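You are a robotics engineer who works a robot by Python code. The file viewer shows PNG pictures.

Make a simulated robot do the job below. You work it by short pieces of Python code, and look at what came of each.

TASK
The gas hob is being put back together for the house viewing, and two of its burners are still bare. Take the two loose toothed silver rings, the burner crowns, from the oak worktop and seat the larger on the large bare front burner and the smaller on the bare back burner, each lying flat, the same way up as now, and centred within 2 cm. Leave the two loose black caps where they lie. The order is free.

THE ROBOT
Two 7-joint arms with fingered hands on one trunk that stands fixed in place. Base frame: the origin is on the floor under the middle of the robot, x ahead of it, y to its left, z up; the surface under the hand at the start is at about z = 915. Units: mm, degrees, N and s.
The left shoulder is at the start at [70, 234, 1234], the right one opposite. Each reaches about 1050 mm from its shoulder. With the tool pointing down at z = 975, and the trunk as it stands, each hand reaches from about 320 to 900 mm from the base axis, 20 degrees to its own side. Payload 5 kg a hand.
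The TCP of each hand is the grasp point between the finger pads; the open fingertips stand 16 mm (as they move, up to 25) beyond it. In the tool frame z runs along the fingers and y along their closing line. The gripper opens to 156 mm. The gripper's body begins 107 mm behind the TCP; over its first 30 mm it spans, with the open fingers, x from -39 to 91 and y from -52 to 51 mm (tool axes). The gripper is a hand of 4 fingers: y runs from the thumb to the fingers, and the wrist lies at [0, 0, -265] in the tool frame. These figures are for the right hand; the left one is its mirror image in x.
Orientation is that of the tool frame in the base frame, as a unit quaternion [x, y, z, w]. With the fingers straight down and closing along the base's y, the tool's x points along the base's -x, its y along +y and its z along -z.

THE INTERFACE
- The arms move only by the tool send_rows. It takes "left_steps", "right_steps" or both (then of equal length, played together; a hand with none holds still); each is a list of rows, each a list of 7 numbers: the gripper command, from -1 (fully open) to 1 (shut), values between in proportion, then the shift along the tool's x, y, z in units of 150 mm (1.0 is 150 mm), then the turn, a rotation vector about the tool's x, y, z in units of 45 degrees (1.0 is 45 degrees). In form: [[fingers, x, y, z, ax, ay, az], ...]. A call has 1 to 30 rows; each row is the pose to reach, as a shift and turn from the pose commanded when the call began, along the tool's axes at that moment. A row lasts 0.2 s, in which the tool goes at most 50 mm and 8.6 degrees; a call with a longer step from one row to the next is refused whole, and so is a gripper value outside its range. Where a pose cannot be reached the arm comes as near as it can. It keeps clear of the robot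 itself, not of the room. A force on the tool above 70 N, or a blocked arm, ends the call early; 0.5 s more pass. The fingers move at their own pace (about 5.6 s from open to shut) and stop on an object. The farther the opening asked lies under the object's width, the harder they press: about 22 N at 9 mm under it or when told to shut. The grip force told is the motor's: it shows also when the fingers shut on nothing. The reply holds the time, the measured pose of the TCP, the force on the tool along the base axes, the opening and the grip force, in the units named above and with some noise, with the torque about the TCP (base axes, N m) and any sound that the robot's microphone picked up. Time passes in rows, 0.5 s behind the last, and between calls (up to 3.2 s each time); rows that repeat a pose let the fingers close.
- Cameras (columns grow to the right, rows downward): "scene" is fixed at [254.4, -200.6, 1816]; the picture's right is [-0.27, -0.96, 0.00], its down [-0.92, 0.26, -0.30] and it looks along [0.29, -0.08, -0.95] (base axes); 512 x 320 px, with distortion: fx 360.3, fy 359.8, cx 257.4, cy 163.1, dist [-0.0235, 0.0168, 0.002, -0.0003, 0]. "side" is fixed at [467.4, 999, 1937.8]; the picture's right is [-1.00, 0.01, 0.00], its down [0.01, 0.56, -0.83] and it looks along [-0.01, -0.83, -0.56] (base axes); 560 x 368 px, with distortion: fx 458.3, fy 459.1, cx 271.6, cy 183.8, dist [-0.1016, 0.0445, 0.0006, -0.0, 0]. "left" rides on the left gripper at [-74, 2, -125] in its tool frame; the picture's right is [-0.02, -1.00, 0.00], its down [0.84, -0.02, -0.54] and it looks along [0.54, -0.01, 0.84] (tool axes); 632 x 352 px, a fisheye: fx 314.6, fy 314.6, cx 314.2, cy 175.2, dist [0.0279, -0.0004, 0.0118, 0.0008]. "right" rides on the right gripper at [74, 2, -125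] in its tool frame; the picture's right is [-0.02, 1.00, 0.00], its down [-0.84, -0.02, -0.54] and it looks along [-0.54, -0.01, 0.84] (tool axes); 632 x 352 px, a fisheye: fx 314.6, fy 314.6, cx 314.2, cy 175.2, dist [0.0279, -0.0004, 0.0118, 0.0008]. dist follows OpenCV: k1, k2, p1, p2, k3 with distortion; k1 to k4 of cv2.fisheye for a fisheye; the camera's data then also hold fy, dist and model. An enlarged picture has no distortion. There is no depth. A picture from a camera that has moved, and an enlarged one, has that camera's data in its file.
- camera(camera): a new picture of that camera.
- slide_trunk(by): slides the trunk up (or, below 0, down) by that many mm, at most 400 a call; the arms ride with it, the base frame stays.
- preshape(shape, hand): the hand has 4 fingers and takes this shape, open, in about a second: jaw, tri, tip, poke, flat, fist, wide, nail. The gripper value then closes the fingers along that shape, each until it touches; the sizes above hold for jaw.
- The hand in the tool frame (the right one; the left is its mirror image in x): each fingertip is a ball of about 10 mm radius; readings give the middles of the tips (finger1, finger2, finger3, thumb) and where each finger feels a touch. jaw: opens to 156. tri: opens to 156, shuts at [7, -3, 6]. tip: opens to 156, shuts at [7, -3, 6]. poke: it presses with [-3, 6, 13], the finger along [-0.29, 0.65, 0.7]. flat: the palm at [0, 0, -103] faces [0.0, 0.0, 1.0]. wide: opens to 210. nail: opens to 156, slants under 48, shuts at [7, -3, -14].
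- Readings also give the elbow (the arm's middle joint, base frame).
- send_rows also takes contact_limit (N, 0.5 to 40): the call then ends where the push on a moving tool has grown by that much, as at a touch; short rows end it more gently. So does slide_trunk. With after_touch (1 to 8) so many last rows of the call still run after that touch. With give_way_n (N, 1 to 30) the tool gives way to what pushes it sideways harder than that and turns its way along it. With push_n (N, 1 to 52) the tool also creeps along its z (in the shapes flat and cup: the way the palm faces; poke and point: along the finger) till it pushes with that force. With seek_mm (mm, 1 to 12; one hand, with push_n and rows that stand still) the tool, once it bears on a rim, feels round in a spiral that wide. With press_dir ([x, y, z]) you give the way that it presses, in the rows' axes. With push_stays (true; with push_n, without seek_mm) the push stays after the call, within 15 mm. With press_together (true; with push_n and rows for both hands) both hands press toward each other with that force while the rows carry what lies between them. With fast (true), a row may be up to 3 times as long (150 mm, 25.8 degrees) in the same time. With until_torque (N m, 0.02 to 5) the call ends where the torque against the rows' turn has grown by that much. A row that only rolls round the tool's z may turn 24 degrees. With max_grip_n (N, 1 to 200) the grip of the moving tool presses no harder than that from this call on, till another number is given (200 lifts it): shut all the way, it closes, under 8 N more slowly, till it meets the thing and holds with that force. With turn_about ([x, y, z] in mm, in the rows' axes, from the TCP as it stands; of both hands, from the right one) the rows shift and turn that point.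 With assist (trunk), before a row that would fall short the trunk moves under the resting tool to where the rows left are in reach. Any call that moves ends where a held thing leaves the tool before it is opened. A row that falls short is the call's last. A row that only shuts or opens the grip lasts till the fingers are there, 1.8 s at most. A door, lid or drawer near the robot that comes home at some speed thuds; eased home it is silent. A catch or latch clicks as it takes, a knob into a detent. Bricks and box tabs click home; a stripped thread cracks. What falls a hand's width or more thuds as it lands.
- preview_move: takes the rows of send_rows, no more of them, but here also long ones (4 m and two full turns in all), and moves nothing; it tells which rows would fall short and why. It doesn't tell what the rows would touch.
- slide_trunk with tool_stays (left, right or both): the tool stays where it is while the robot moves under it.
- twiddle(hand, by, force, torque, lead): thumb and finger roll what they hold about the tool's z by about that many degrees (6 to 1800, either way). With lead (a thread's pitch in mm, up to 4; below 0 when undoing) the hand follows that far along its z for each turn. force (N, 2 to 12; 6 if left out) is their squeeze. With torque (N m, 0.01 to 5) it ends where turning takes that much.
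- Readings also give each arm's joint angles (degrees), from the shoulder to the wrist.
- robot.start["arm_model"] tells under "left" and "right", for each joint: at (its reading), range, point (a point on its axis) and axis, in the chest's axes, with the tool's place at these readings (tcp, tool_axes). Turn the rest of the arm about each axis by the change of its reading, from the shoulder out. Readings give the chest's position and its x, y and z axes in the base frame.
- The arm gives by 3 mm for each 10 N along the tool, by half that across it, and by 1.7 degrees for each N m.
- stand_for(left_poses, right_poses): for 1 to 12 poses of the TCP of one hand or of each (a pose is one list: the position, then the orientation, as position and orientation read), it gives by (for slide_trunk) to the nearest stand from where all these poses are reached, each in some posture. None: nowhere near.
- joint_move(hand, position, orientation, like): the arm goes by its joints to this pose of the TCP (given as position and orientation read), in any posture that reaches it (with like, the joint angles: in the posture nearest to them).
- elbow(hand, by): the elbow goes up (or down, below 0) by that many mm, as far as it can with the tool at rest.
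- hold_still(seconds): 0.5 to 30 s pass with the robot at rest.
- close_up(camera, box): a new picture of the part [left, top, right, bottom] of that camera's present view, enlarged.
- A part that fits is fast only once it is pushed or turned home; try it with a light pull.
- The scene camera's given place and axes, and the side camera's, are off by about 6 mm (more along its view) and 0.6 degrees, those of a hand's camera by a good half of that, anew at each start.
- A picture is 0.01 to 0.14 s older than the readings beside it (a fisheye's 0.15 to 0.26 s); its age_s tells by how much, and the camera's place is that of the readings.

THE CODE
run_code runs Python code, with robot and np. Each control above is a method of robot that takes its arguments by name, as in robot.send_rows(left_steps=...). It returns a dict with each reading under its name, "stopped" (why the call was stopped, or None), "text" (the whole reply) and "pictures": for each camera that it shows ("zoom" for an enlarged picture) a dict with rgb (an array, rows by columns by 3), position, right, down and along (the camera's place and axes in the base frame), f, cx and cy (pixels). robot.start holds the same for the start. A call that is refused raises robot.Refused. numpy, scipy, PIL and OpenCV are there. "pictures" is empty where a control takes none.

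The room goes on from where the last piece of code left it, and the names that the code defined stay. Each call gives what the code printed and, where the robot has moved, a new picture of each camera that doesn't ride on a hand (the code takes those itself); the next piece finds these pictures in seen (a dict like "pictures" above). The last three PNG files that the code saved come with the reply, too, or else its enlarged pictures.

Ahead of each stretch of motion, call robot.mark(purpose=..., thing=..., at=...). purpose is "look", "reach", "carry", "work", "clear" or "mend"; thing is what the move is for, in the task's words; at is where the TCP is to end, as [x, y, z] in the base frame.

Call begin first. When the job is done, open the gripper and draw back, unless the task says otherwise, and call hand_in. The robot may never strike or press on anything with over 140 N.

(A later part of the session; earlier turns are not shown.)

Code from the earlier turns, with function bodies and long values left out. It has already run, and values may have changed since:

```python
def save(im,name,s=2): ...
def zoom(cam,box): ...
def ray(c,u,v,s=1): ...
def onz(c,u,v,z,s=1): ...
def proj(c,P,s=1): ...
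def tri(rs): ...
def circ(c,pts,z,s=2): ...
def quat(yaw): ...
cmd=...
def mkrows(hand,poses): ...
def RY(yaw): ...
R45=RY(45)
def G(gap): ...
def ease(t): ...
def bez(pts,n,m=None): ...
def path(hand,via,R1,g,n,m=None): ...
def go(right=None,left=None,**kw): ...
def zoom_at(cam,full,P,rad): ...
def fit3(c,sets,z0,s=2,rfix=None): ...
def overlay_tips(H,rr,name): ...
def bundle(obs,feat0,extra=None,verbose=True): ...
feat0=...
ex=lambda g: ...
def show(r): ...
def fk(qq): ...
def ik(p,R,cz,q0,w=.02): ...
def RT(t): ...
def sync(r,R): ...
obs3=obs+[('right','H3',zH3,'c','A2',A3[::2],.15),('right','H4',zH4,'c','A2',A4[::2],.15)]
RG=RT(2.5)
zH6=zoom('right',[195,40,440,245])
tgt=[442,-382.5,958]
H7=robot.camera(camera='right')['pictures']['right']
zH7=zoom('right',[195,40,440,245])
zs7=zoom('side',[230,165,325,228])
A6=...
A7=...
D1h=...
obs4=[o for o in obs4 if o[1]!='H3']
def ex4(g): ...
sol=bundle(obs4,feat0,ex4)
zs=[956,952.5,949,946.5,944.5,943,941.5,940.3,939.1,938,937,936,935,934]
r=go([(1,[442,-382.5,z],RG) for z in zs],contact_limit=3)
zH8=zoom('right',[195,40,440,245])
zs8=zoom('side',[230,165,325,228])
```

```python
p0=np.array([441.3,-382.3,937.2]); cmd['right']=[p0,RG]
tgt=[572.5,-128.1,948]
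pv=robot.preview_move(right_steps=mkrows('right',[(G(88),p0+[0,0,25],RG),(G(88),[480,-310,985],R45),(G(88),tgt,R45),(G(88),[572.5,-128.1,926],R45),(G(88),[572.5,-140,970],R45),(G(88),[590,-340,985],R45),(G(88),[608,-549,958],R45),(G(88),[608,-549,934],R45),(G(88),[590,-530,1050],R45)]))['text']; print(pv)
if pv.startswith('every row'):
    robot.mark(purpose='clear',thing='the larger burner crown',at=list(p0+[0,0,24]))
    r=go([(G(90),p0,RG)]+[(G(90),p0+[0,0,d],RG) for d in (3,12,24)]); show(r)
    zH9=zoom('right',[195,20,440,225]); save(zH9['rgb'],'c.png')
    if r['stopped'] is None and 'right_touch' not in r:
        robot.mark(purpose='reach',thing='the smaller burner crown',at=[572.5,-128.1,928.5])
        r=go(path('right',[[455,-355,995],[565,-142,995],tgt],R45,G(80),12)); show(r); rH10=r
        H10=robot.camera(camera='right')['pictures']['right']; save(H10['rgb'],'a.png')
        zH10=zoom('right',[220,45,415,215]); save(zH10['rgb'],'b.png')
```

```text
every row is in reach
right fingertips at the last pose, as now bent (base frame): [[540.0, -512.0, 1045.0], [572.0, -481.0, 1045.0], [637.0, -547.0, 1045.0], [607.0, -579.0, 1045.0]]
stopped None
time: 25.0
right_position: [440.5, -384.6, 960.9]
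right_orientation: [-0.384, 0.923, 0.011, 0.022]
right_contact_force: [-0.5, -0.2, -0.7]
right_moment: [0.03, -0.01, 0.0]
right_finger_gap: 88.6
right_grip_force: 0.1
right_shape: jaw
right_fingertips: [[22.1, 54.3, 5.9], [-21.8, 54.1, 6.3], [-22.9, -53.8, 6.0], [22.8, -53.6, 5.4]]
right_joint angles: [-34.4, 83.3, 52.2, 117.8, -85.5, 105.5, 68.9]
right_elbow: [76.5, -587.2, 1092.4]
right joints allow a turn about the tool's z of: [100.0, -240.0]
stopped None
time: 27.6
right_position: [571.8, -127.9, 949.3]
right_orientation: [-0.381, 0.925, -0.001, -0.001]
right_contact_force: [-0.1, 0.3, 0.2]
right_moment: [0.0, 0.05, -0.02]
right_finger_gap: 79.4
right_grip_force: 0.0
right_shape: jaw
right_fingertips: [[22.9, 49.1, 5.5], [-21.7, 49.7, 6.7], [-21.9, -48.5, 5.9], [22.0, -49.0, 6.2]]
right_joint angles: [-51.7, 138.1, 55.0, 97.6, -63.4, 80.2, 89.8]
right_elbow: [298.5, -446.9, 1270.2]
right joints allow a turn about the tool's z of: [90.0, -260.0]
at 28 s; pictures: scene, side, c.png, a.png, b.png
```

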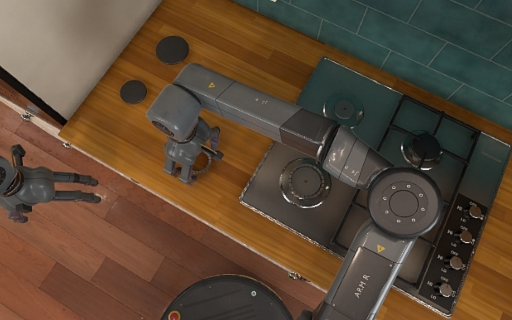

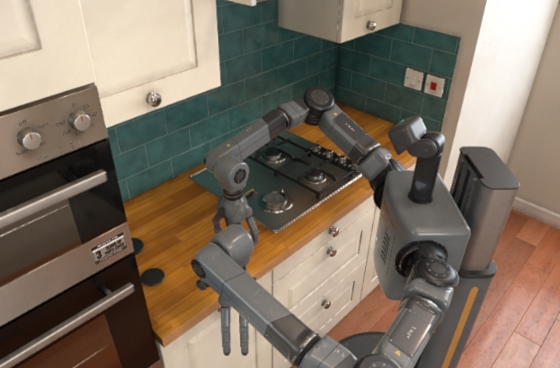

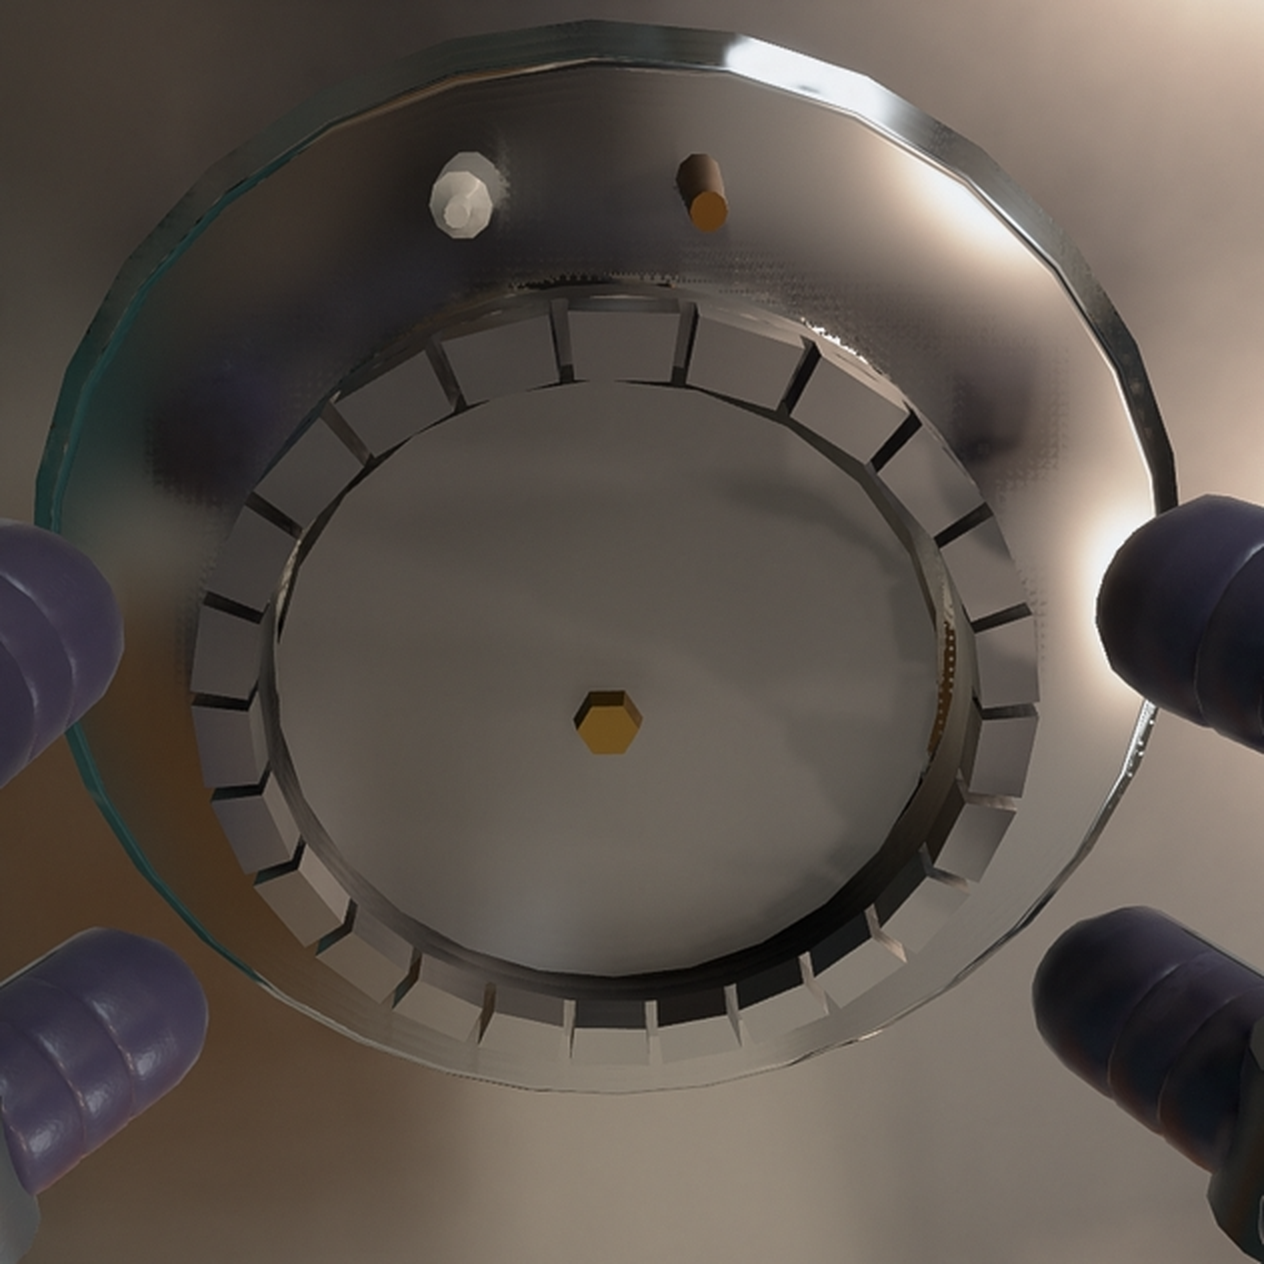

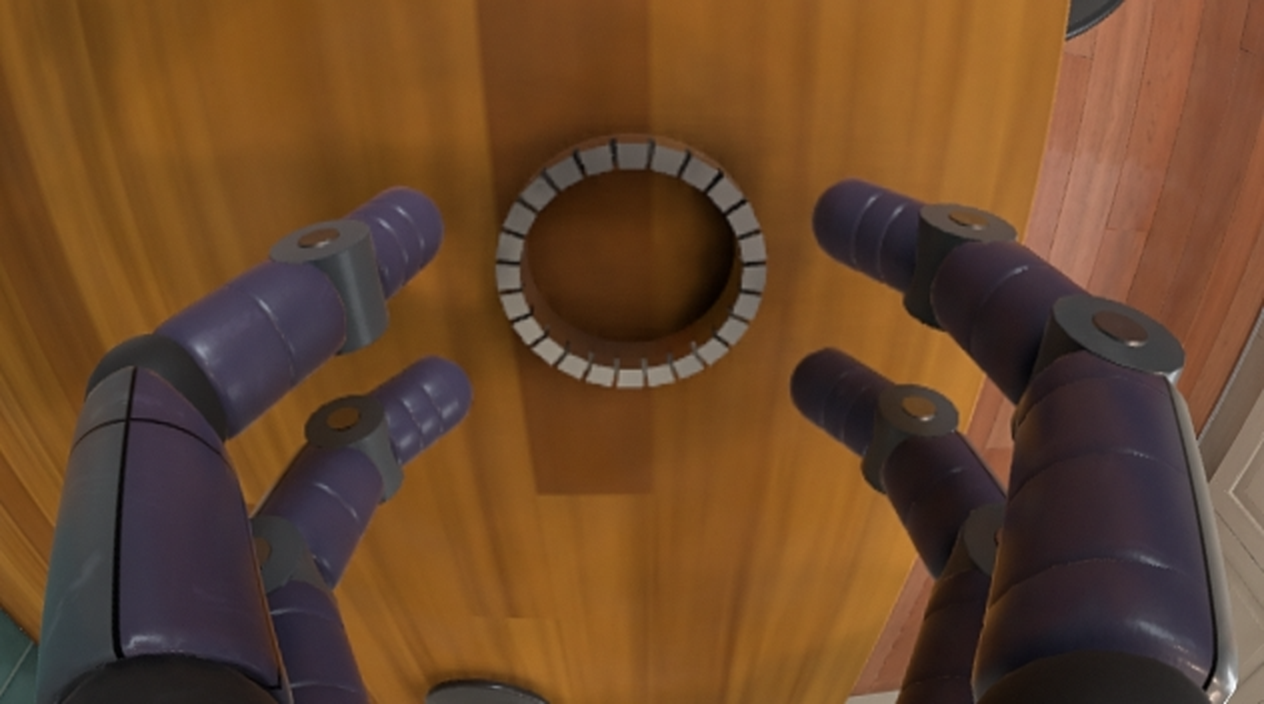

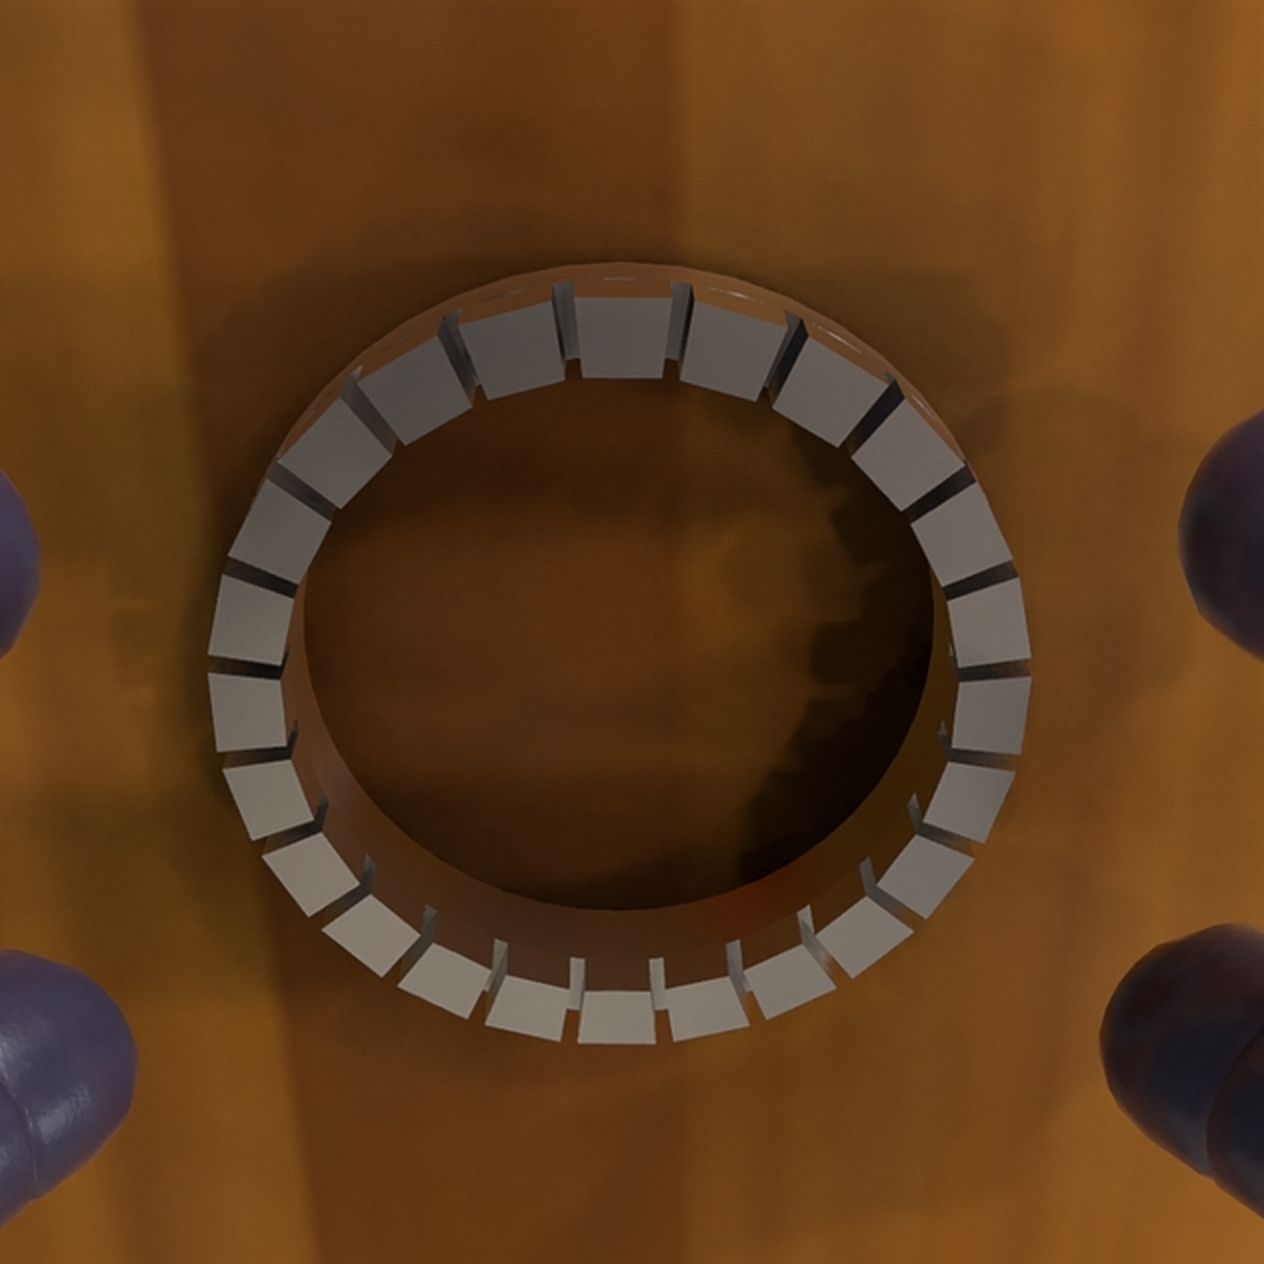

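```python
c=[572.5,-128.1]
robot.mark(purpose='reach',thing='the smaller burner crown',at=[*c,928])
r=go([(G(70),[*c,z],R45) for z in (945,940.5,936,932.5,930,928.7,928)],contact_limit=3); show(r)
H11=robot.camera(camera='right')['pictures']['right']; save(H11['rgb'],'a.png')
```

```text
stopped None
time: 29.5
right_position: [572.6, -127.4, 930.5]
right_orientation: [-0.382, 0.924, 0.001, 0.0]
right_contact_force: [-0.8, -0.5, -0.2]
right_moment: [-0.02, 0.0, -0.01]
right_finger_gap: 69.6
right_grip_force: 0.1
right_shape: jaw
right_fingertips: [[21.8, 44.2, 5.6], [-21.7, 44.5, 5.7], [-22.5, -44.5, 5.0], [22.3, -44.5, 6.0]]
right_joint angles: [-52.6, 138.0, 53.8, 98.4, -64.3, 78.0, 90.1]
right_elbow: [303.6, -448.4, 1269.2]
right joints allow a turn about the tool's z of: [80.0, -260.0]
at 30 s; pictures: scene, side, a.png
```

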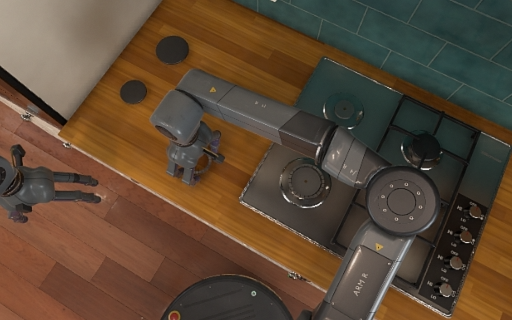

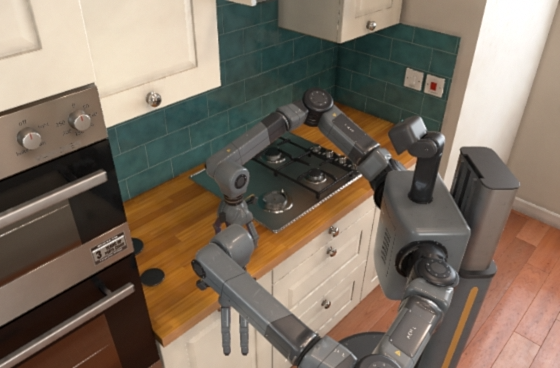

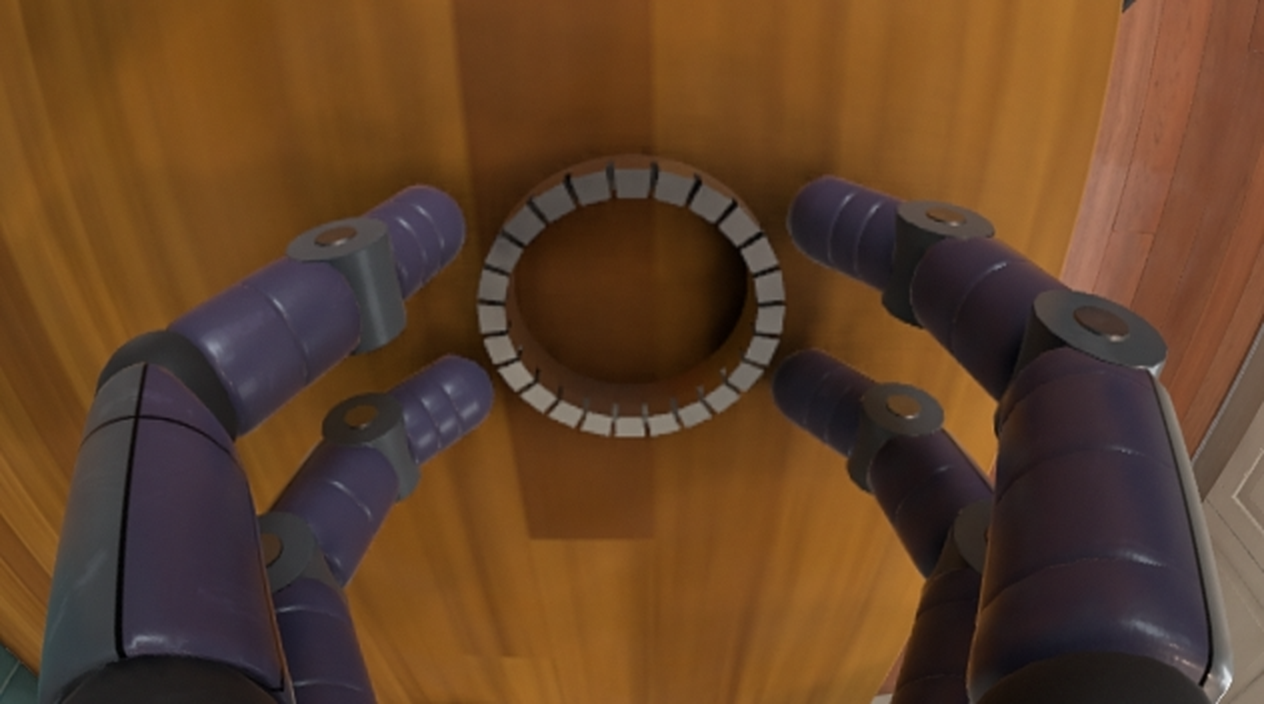

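```python
cmd['right']=[np.array([572.5,-127.8,930.0]),R45]
robot.mark(purpose='reach',thing='the smaller burner crown',at=[*c,928])
r=go([(1,[*c,928.2],R45)]+[(1,[*c,927.8],R45)]*4,max_grip_n=11); show(r); rG2=r
zH12=zoom('right',[220,55,415,230]); save(zH12['rgb'],'b.png')
```

```text
stopped None
time: 31.0
right_position: [572.1, -126.7, 927.6]
right_orientation: [-0.382, 0.924, 0.001, 0.0]
right_contact_force: [-0.7, -0.2, 1.5]
right_mean force: [-0.56, 0.38, 2.69]
right_moment: [0.1, 0.05, 0.0]
right_finger_gap: 51.0
right_grip_force: 11.0
right_shape: jaw
right_fingertips: [[21.4, 35.6, 5.3], [-22.5, 36.0, 6.0], [-21.3, -35.3, 6.4], [23.2, -34.6, 6.4]]
right_touch: [[19.0, 28.9, 6.9], [-18.5, 30.6, 6.8], [-19.2, -28.7, 6.1], [18.6, -28.0, 5.9]]
right_joint angles: [-52.8, 138.0, 53.6, 98.5, -64.3, 77.7, 90.1]
right_elbow: [303.2, -448.7, 1265.6]
right joints allow a turn about the tool's z of: [80.0, -260.0]
at 31 s; pictures: scene, side, b.png
```

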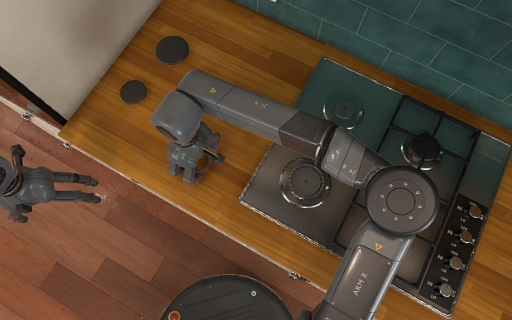

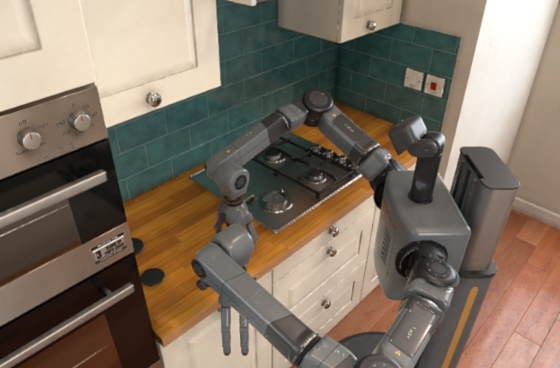

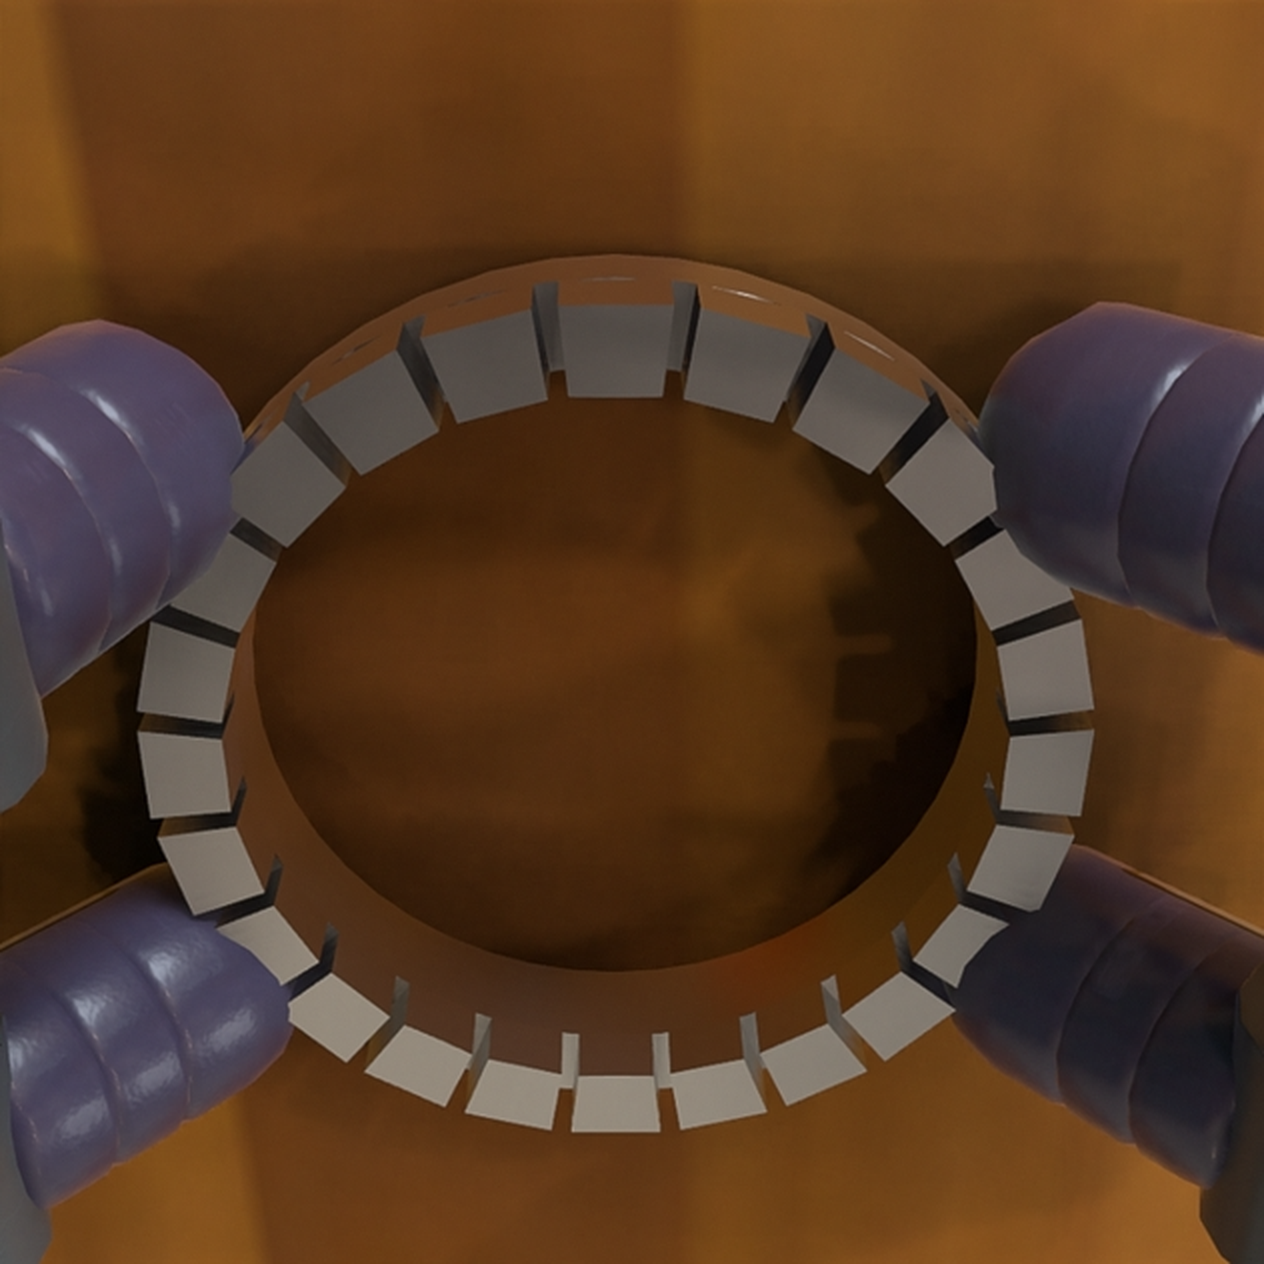

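```python
tgt=[608.3,-549.5,957]
keep=cmd['right']
lift=[(1,[*c,z],R45) for z in (930,936,945)]
cmd['right']=[np.array([*c,945.]),R45]
P,u=bez([[*c,945],[572.5,-140,995],[607,-535,995],tgt],400)
s=np.r_[0,np.cumsum(np.linalg.norm(np.diff(P,axis=0),axis=1))]
st=np.array([14,22,32,40,45,46,46,46,45,40,32,22,12,5.]); st=np.cumsum(st)/st.sum()*s[-1]
ps=lift+[(1,[np.interp(a,s,P[:,k]) for k in range(3)],R45) for a in st]
cmd['right']=keep
pv=robot.preview_move(right_steps=mkrows('right',ps))['text']; print(pv)
if pv.startswith('every row'):
    robot.mark(purpose='carry',thing='the smaller burner crown',at=[608.3,-549.5,936.5])
    r=go(ps); show(r); rH13=r
    H13=robot.camera(camera='right')['pictures']['right']; save(H13['rgb'],'a.png')
    zH13=zoom('right',[220,40,415,230]); save(zH13['rgb'],'b.png')
    zs13=zoom('side',[190,140,285,203]); save(zs13['rgb'],'c.png')
```

```text
every row is in reach
right fingertips at the last pose, as now bent (base frame): [[568.0, -540.0, 950.0], [598.0, -509.0, 950.0], [648.0, -559.0, 950.0], [616.0, -590.0, 950.0]]
stopped None
time: 35.0
right_position: [607.3, -551.5, 954.9]
right_orientation: [-0.382, 0.924, 0.001, 0.0]
right_contact_force: [0.7, 0.0, -0.7]
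right_moment: [-0.02, 0.02, -0.01]
right_finger_gap: 51.0
right_grip_force: 11.1
right_shape: jaw
right_fingertips: [[21.4, 35.6, 5.3], [-22.5, 36.0, 6.0], [-21.3, -35.3, 6.4], [23.2, -34.6, 6.4]]
right_touch: [[19.2, 28.7, 6.0], [-18.0, 30.4, 5.9], [-19.5, -29.4, 5.7], [18.7, -27.9, 6.4]]
right_joint angles: [-44.6, 109.2, 44.3, 72.2, -76.5, 92.3, 41.1]
right_elbow: [185.0, -557.9, 1193.8]
right joints allow a turn about the tool's z of: [130.0, -210.0]
at 35 s; pictures: scene, side, a.png, b.png, c.png
```

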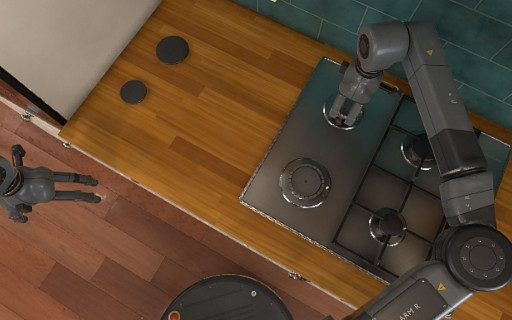

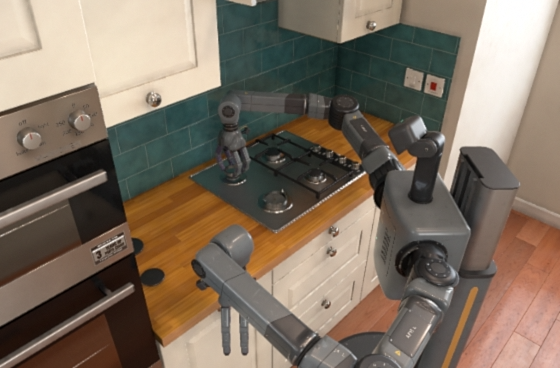

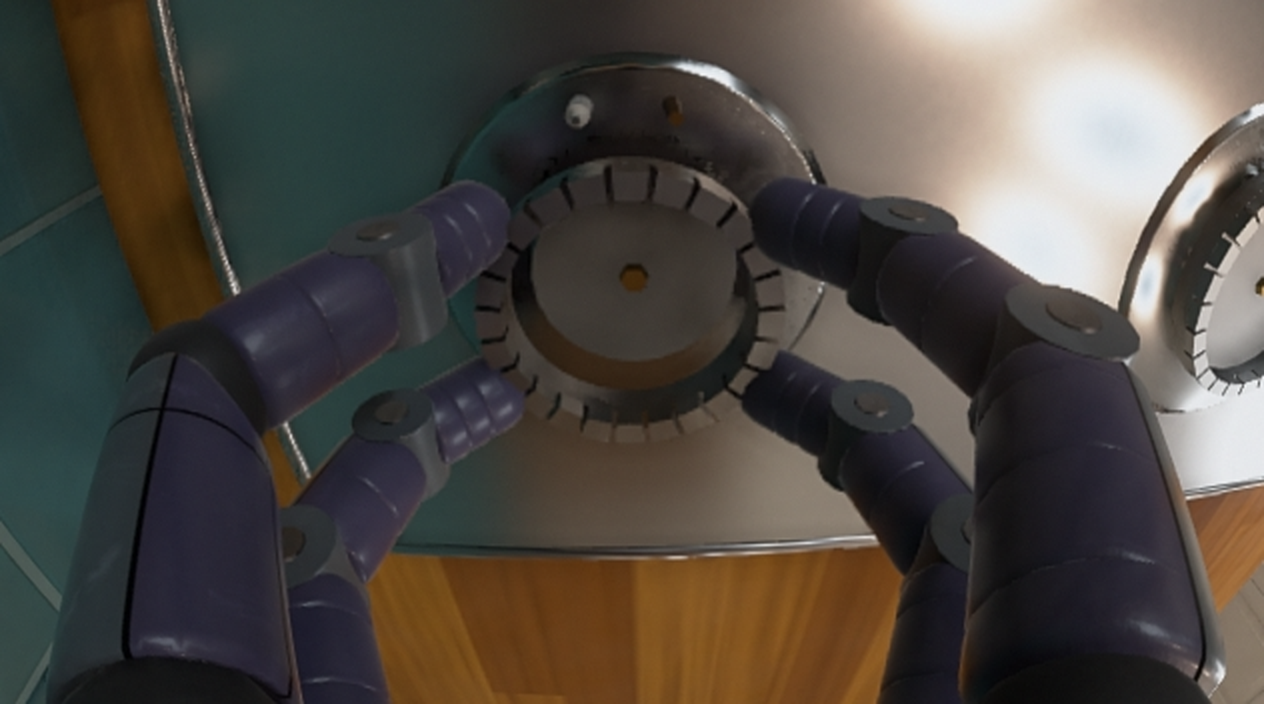

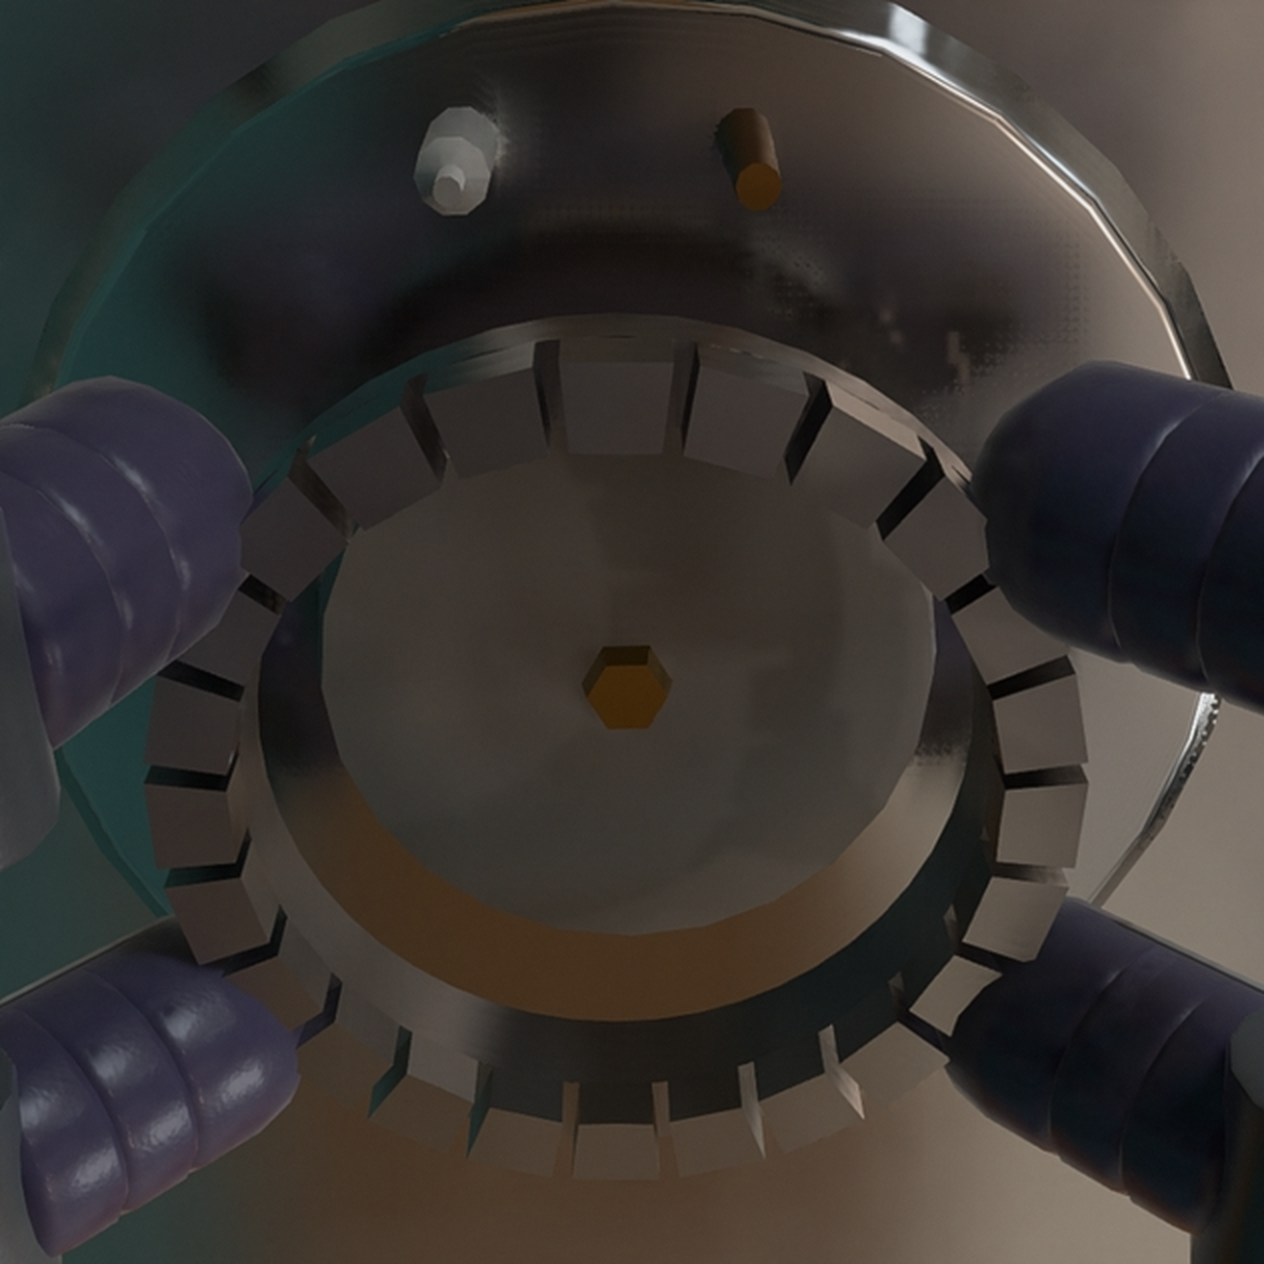

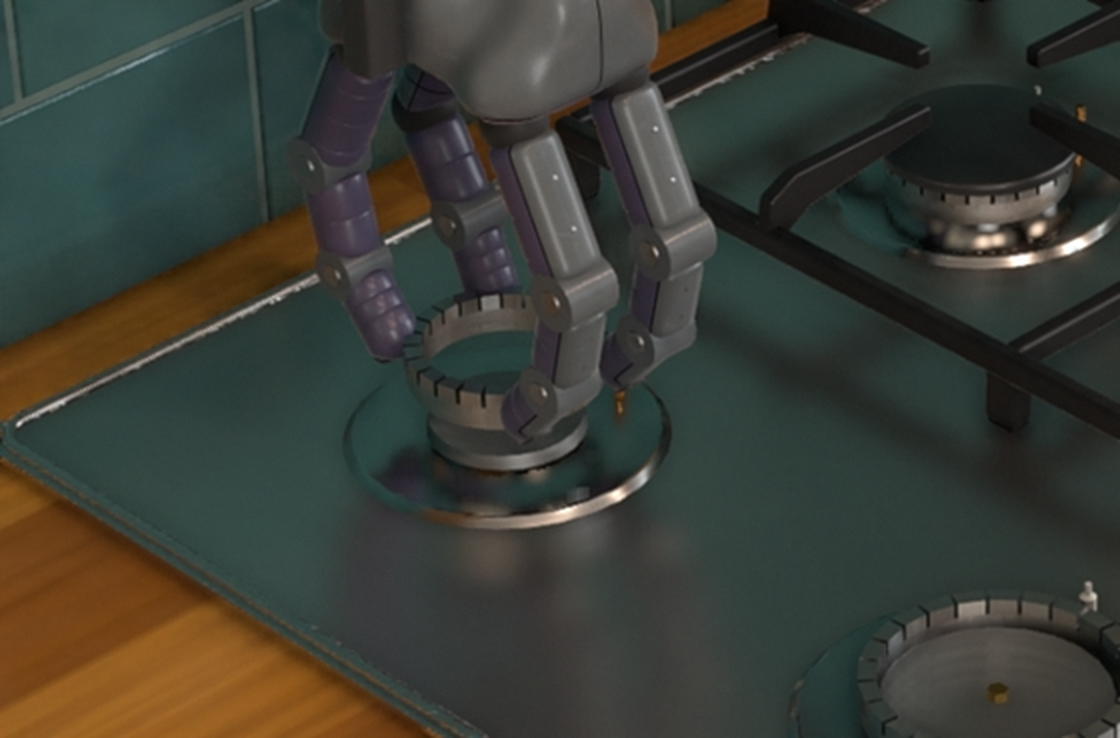

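```python
B12=[(559,306),(674,305),(698,308),(810,336),(833,346),(929,401),(948,419),(1074,599),(1081,620),(1092,709),(1092,730),(1080,815),(1074,834),(1038,909),(952,1011),(885,1060),(865,1070),(786,1104),(766,1110),(680,1129),(659,1131),(572,1131),(552,1129),(466,1111),(446,1105),(366,1071),(347,1061),(195,914),(159,839),(151,818),(139,732),(138,712),(150,621),(287,421),(304,406),(398,348),(421,339),(533,309)]
B13=[(560,362),(674,362),(698,365),(808,393),(830,402),(925,456),(943,474),(1067,654),(1074,674),(1086,762),(1086,782),(1074,866),(1067,886),(1032,960),(947,1061),(864,1119),(765,1158),(659,1178),(573,1178),(468,1158),(369,1118),(200,964),(165,888),(158,868),(145,784),(144,764),(157,675),(291,478),(308,462),(401,406),(424,397),(535,366)]
D2h=[(323,611),(322,686),(339,756),(372,818),(421,869),(485,906),(555,929),(633,936),(709,927),(780,903),(841,863),(890,811),(922,747),(936,676),(932,600)]
obs5=obs4+[('right','H12',zH12,'c','B12',B12[::2],.15),('right','H13',zH13,'c','B13',B13,.2),('right','H13',zH13,'c','D2',D2h,.15),('right','H13',zH13,'p','J2',[(627,697)],.15),('right','H13',zH13,'p','I2',[(447,189)],.2)]
feat0['B12']=[572,-127,924,35];feat0['B13']=[607,-551,952,35]
def ex5(g): return ex4(g)+[(g('B12')[2]-g('Bo')[2])/.1,(g('B12')[3]-g('Bo')[3])/.03,(g('B13')[3]-g('Bo')[3])/.03]
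sol=bundle(obs5,feat0,ex5)
print('disc - ring',sol['D2'][:3]-sol['B13'][:3])
```

```text
rms 0.672888734819954
scene [3.25, 1.13, -6.47, 0.01, -0.24, -0.15] +- [2.73, 2.84, 1.84, 0.17, 0.16, 0.08]
side [-0.63, -0.18, 0.98, -0.14, -0.05, -0.01] +- [3.19, 3.01, 3.99, 0.1, 0.11, 0.15]
left [0.03, 1.17, 2.91, 0.04, -0.02, 0.01] +- [1.29, 1.37, 1.4, 0.18, 0.18, 0.21]
right [-0.06, -0.15, 7.84, 0.13, 0.09, 0.05] +- [0.68, 0.77, 0.96, 0.07, 0.09, 0.1]
vH1 [0.13, 0.2, -0.19, -0.05, 0.03, 0.12] +- [0.37, 0.36, 0.3, 0.07, 0.07, 0.09]
vH12 [-0.0, -0.28, 0.47, 0.03, -0.0, -0.0] +- [0.4, 0.41, 0.4, 0.08, 0.08, 0.08]
vH13 [-0.05, -0.48, 0.19, 0.05, -0.01, -0.01] +- [0.35, 0.4, 0.36, 0.08, 0.08, 0.08]
vH4 [0.0, 0.27, -0.42, -0.06, 0.02, 0.01] +- [0.4, 0.4, 0.37, 0.08, 0.08, 0.08]
vH6 [-0.06, -0.18, 0.22, 0.02, -0.02, -0.01] +- [0.38, 0.36, 0.32, 0.07, 0.08, 0.08]
vH7 [-0.13, 0.59, -0.52, 0.03, -0.01, 0.0] +- [0.31, 0.38, 0.4, 0.07, 0.07, 0.08]
vL0 [0.0, 0.04, 0.03, 0.01, -0.0, 0.0] +- [0.4, 0.4, 0.4, 0.08, 0.08, 0.08]
vR0 [0.1, -0.08, 0.26, 0.0, 0.01, -0.11] +- [0.37, 0.37, 0.39, 0.06, 0.07, 0.09]
Ao [697.29, -208.41, 924.72, 45.57] +- [0.74, 0.7, 0.92, 0.14]
Bo [572.2, -127.8, 924.46, 34.96] +- [0.71, 0.67, 0.95, 0.09]
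D1 [441.85, -382.1, 925.56, 37.67] +- [0.68, 0.65, 1.11, 0.09]
D2 [608.3, -548.01, 925.58, 26.99] +- [0.77, 0.81, 1.11, 0.08]
jh [2.99] +- [0.21]
I1 [411.67, -428.89, 936.15] +- [0.75, 0.68, 1.31]
I2 [585.7, -587.47, 936.4] +- [0.81, 0.84, 1.2]
A2 [686.1, -116.66, 924.69, 45.56] +- [0.79, 0.78, 0.93, 0.14]
A6 [685.51, -117.34, 924.74, 45.58] +- [0.59, 0.58, 0.93, 0.14]
A7 [441.88, -382.04, 953.84, 45.57] +- [0.67, 0.64, 1.04, 0.14]
B12 [572.59, -124.99, 924.49, 34.97] +- [0.81, 0.78, 0.96, 0.09]
B13 [608.08, -549.89, 952.68, 34.96] +- [0.77, 0.82, 1.08, 0.09]
disc - ring [  0.2   1.9 -27.1]
at 35 s; pictures: none, as the robot has not moved
```

```python
robot.mark(purpose='carry',thing='the smaller burner crown',at=[608,-549.3,936.5])
zs=[955,951.5,948,945.5,943.5,942,940.5,939.3,938.1,937,936,935,934,933]
xy=[[608.5,-548.5]]+[[608.6,-547.6]]*13
r=go([(1,[*a,z],R45) for a,z in zip(xy,zs)],contact_limit=3); show(r); rH14=r
zH14=zoom('right',[220,40,415,230]); save(zH14['rgb'],'b.png')
zs14=zoom('side',[190,140,285,203]); save(zs14['rgb'],'c.png')
```

```text
stopped stopped in row 12 (right hand): the force on the tool changed by as much as was asked; the commanded pose now lies on the row's line, as far along as the tool got
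time: 37.9
right_position: [607.8, -548.3, 936.5]
right_orientation: [-0.382, 0.924, 0.001, 0.0]
right_contact_force: [-1.3, -0.4, 0.7]
right_moment: [-0.03, -0.02, 0.03]
right_finger_gap: 51.0
right_grip_force: 11.0
right_shape: jaw
right_fingertips: [[21.4, 35.6, 5.3], [-22.0, 35.5, 5.3], [-21.3, -35.3, 6.4], [23.2, -34.6, 6.4]]
right_touch: [[18.6, 29.6, 5.5], [-17.8, 30.1, 6.4], [-18.5, -29.3, 5.6], [19.1, -27.7, 5.7]]
right_joint angles: [-45.6, 109.1, 43.3, 73.0, -76.2, 90.0, 41.5]
right_elbow: [184.3, -556.9, 1192.1]
right joints allow a turn about the tool's z of: [130.0, -210.0]
stopped in row 12 (right hand): the force on the tool changed by as much as was asked; the commanded pose now lies on the row's line, as far along as the tool got
at 38 s; pictures: scene, side, b.png, c.png
```

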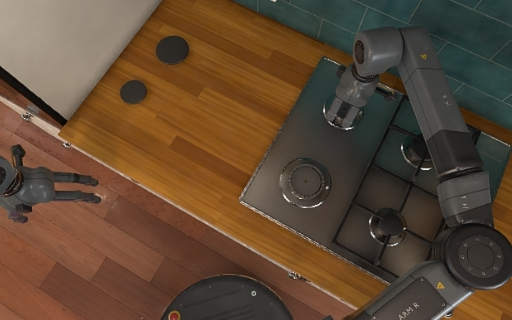

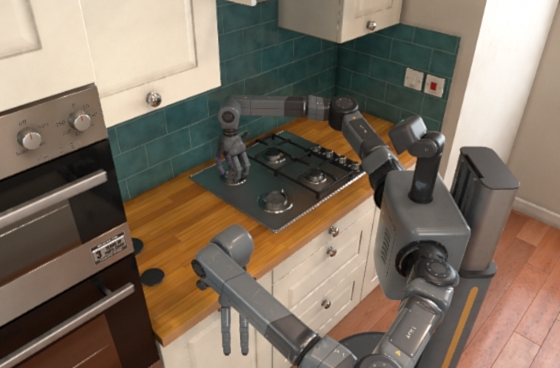

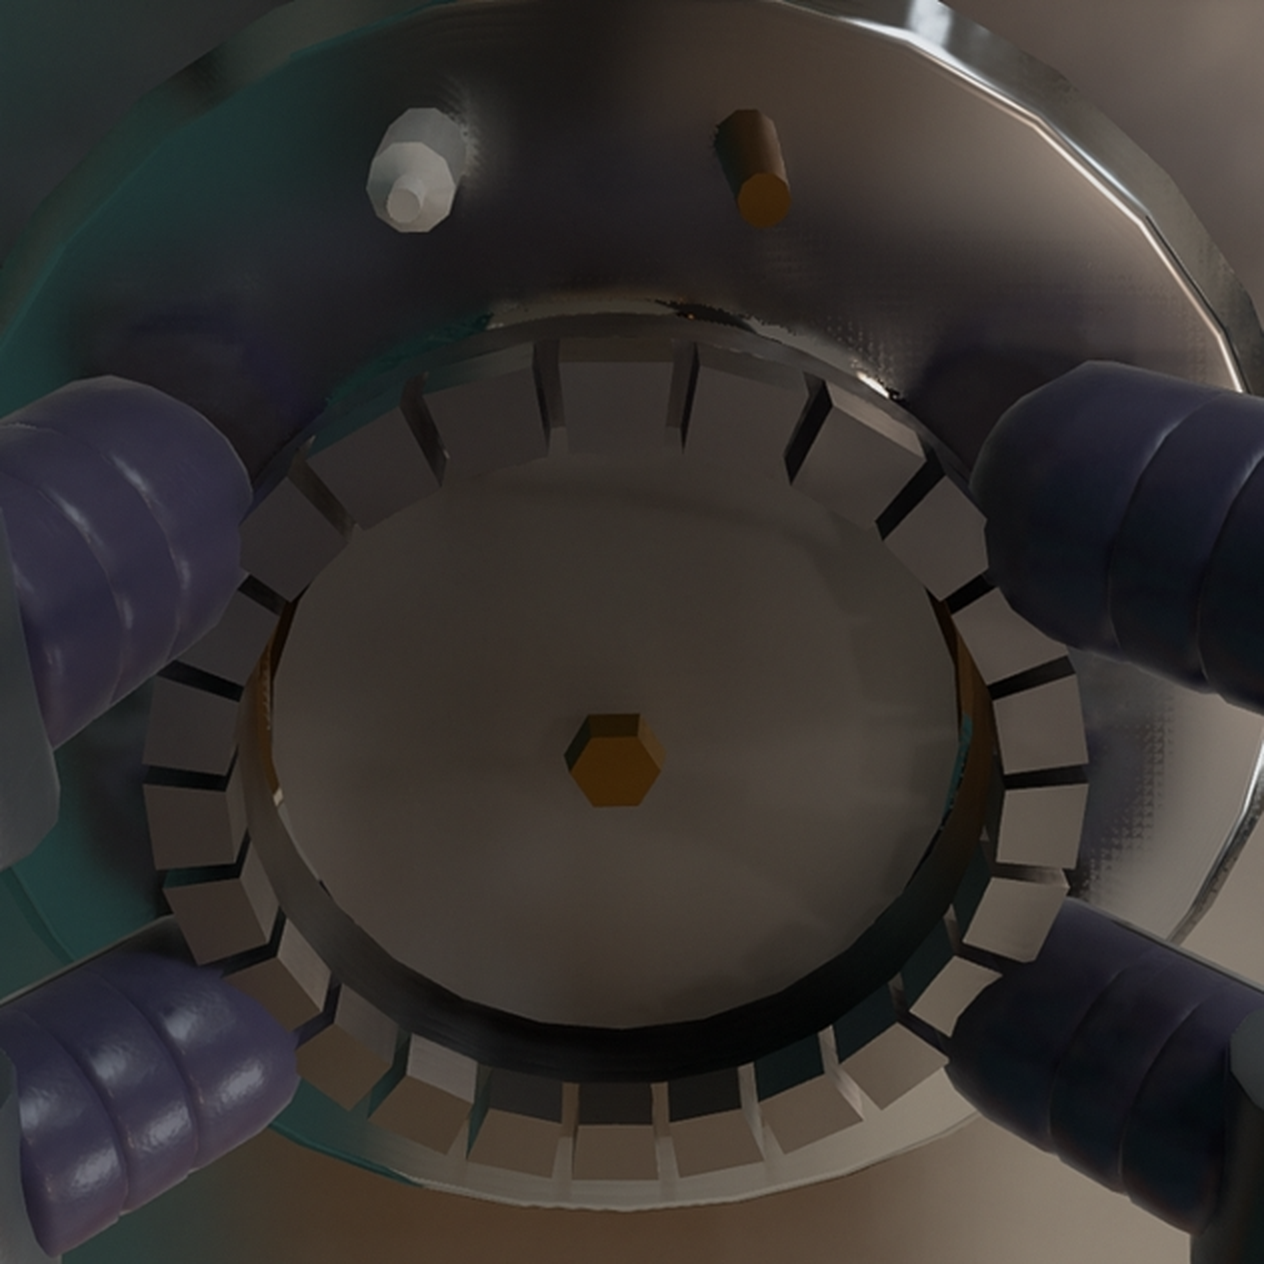

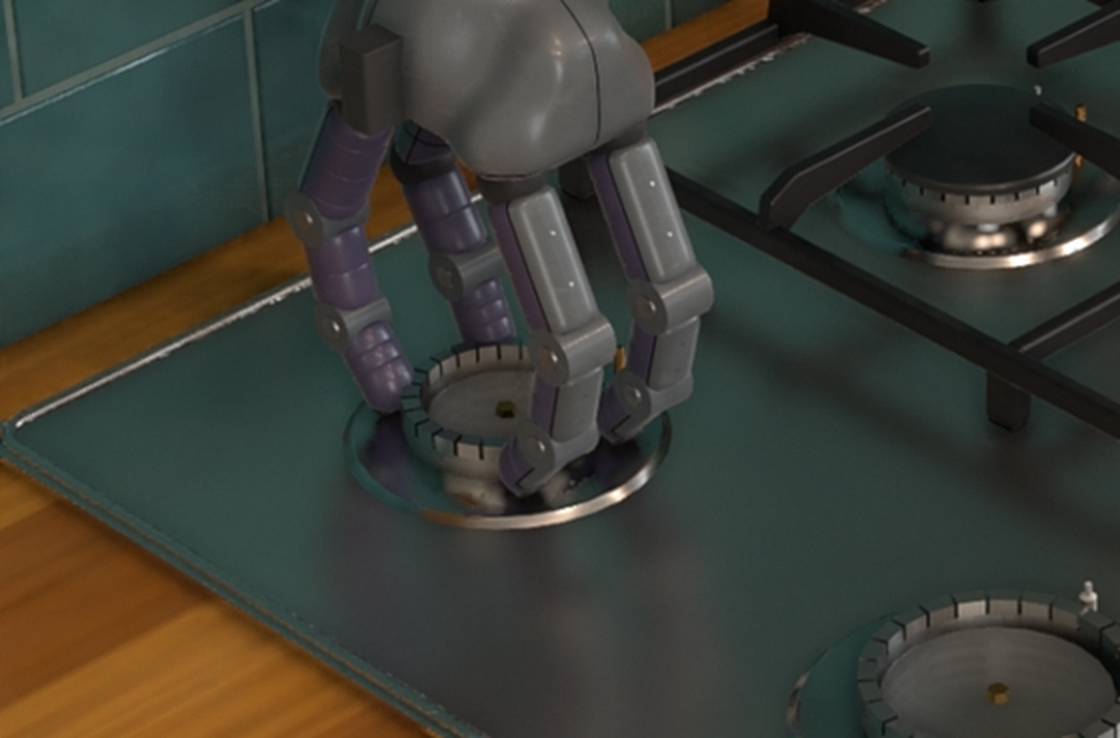

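```python
p0=np.array([607.9,-548.2,936.5]); tgt=[505,-545,1055]
cmd['right']=[p0+[0,0,24],R45]
P,u=bez([p0+[0,0,24],p0+[-5,0,95],tgt],400)
s=np.r_[0,np.cumsum(np.linalg.norm(np.diff(P,axis=0),axis=1))]
st=np.array([16,19,20,20,19,17,14,11,8,5,2.]); st=np.cumsum(st)/st.sum()*s[-1]
cmd['right']=[p0,R45]
ps=[(G(68),p0,R45)]+[(G(68),p0+[0,0,3],R45)]+[(-1,p0+[0,0,d],R45) for d in (12,24)]+[(-1,[np.interp(a,s,P[:,k]) for k in range(3)],R45) for a in st]
pv=robot.preview_move(right_steps=mkrows('right',ps))['text']; print(pv)
if pv.startswith('every row'):
    robot.mark(purpose='clear',thing='the smaller burner crown',at=tgt)
    r=go(ps); show(r)
    zf1=zoom('side',[212,160,308,224]); save(zf1['rgb'],'a.png')
    zf2=zoom('scene',[265,155,345,210]); save(zf2['rgb'],'b.png')
    zf3=zoom('scene',[305,85,385,140]); save(zf3['rgb'],'c.png')
```

```text
every row is in reach
right fingertips at the last pose, as now bent (base frame): [[465.0, -536.0, 1048.0], [496.0, -504.0, 1049.0], [545.0, -554.0, 1049.0], [513.0, -585.0, 1048.0]]
stopped None
time: 42.1
right_position: [505.9, -544.0, 1053.3]
right_orientation: [-0.382, 0.924, 0.001, 0.0]
right_contact_force: [0.3, -0.5, 0.4]
right_moment: [0.02, 0.03, 0.0]
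right_finger_gap: 156.0
right_grip_force: 0.1
right_shape: jaw
right_fingertips: [[22.2, 87.3, 6.0], [-22.0, 88.0, 5.3], [-22.6, -87.9, 5.8], [21.7, -88.7, 6.7]]
right_joint angles: [-22.6, 95.7, 44.4, 86.2, -85.9, 111.8, 45.3]
right_elbow: [115.3, -582.3, 1158.9]
right joints allow a turn about the tool's z of: [120.0, -210.0]
at 42 s; pictures: scene, side, a.png, b.png, c.png
```

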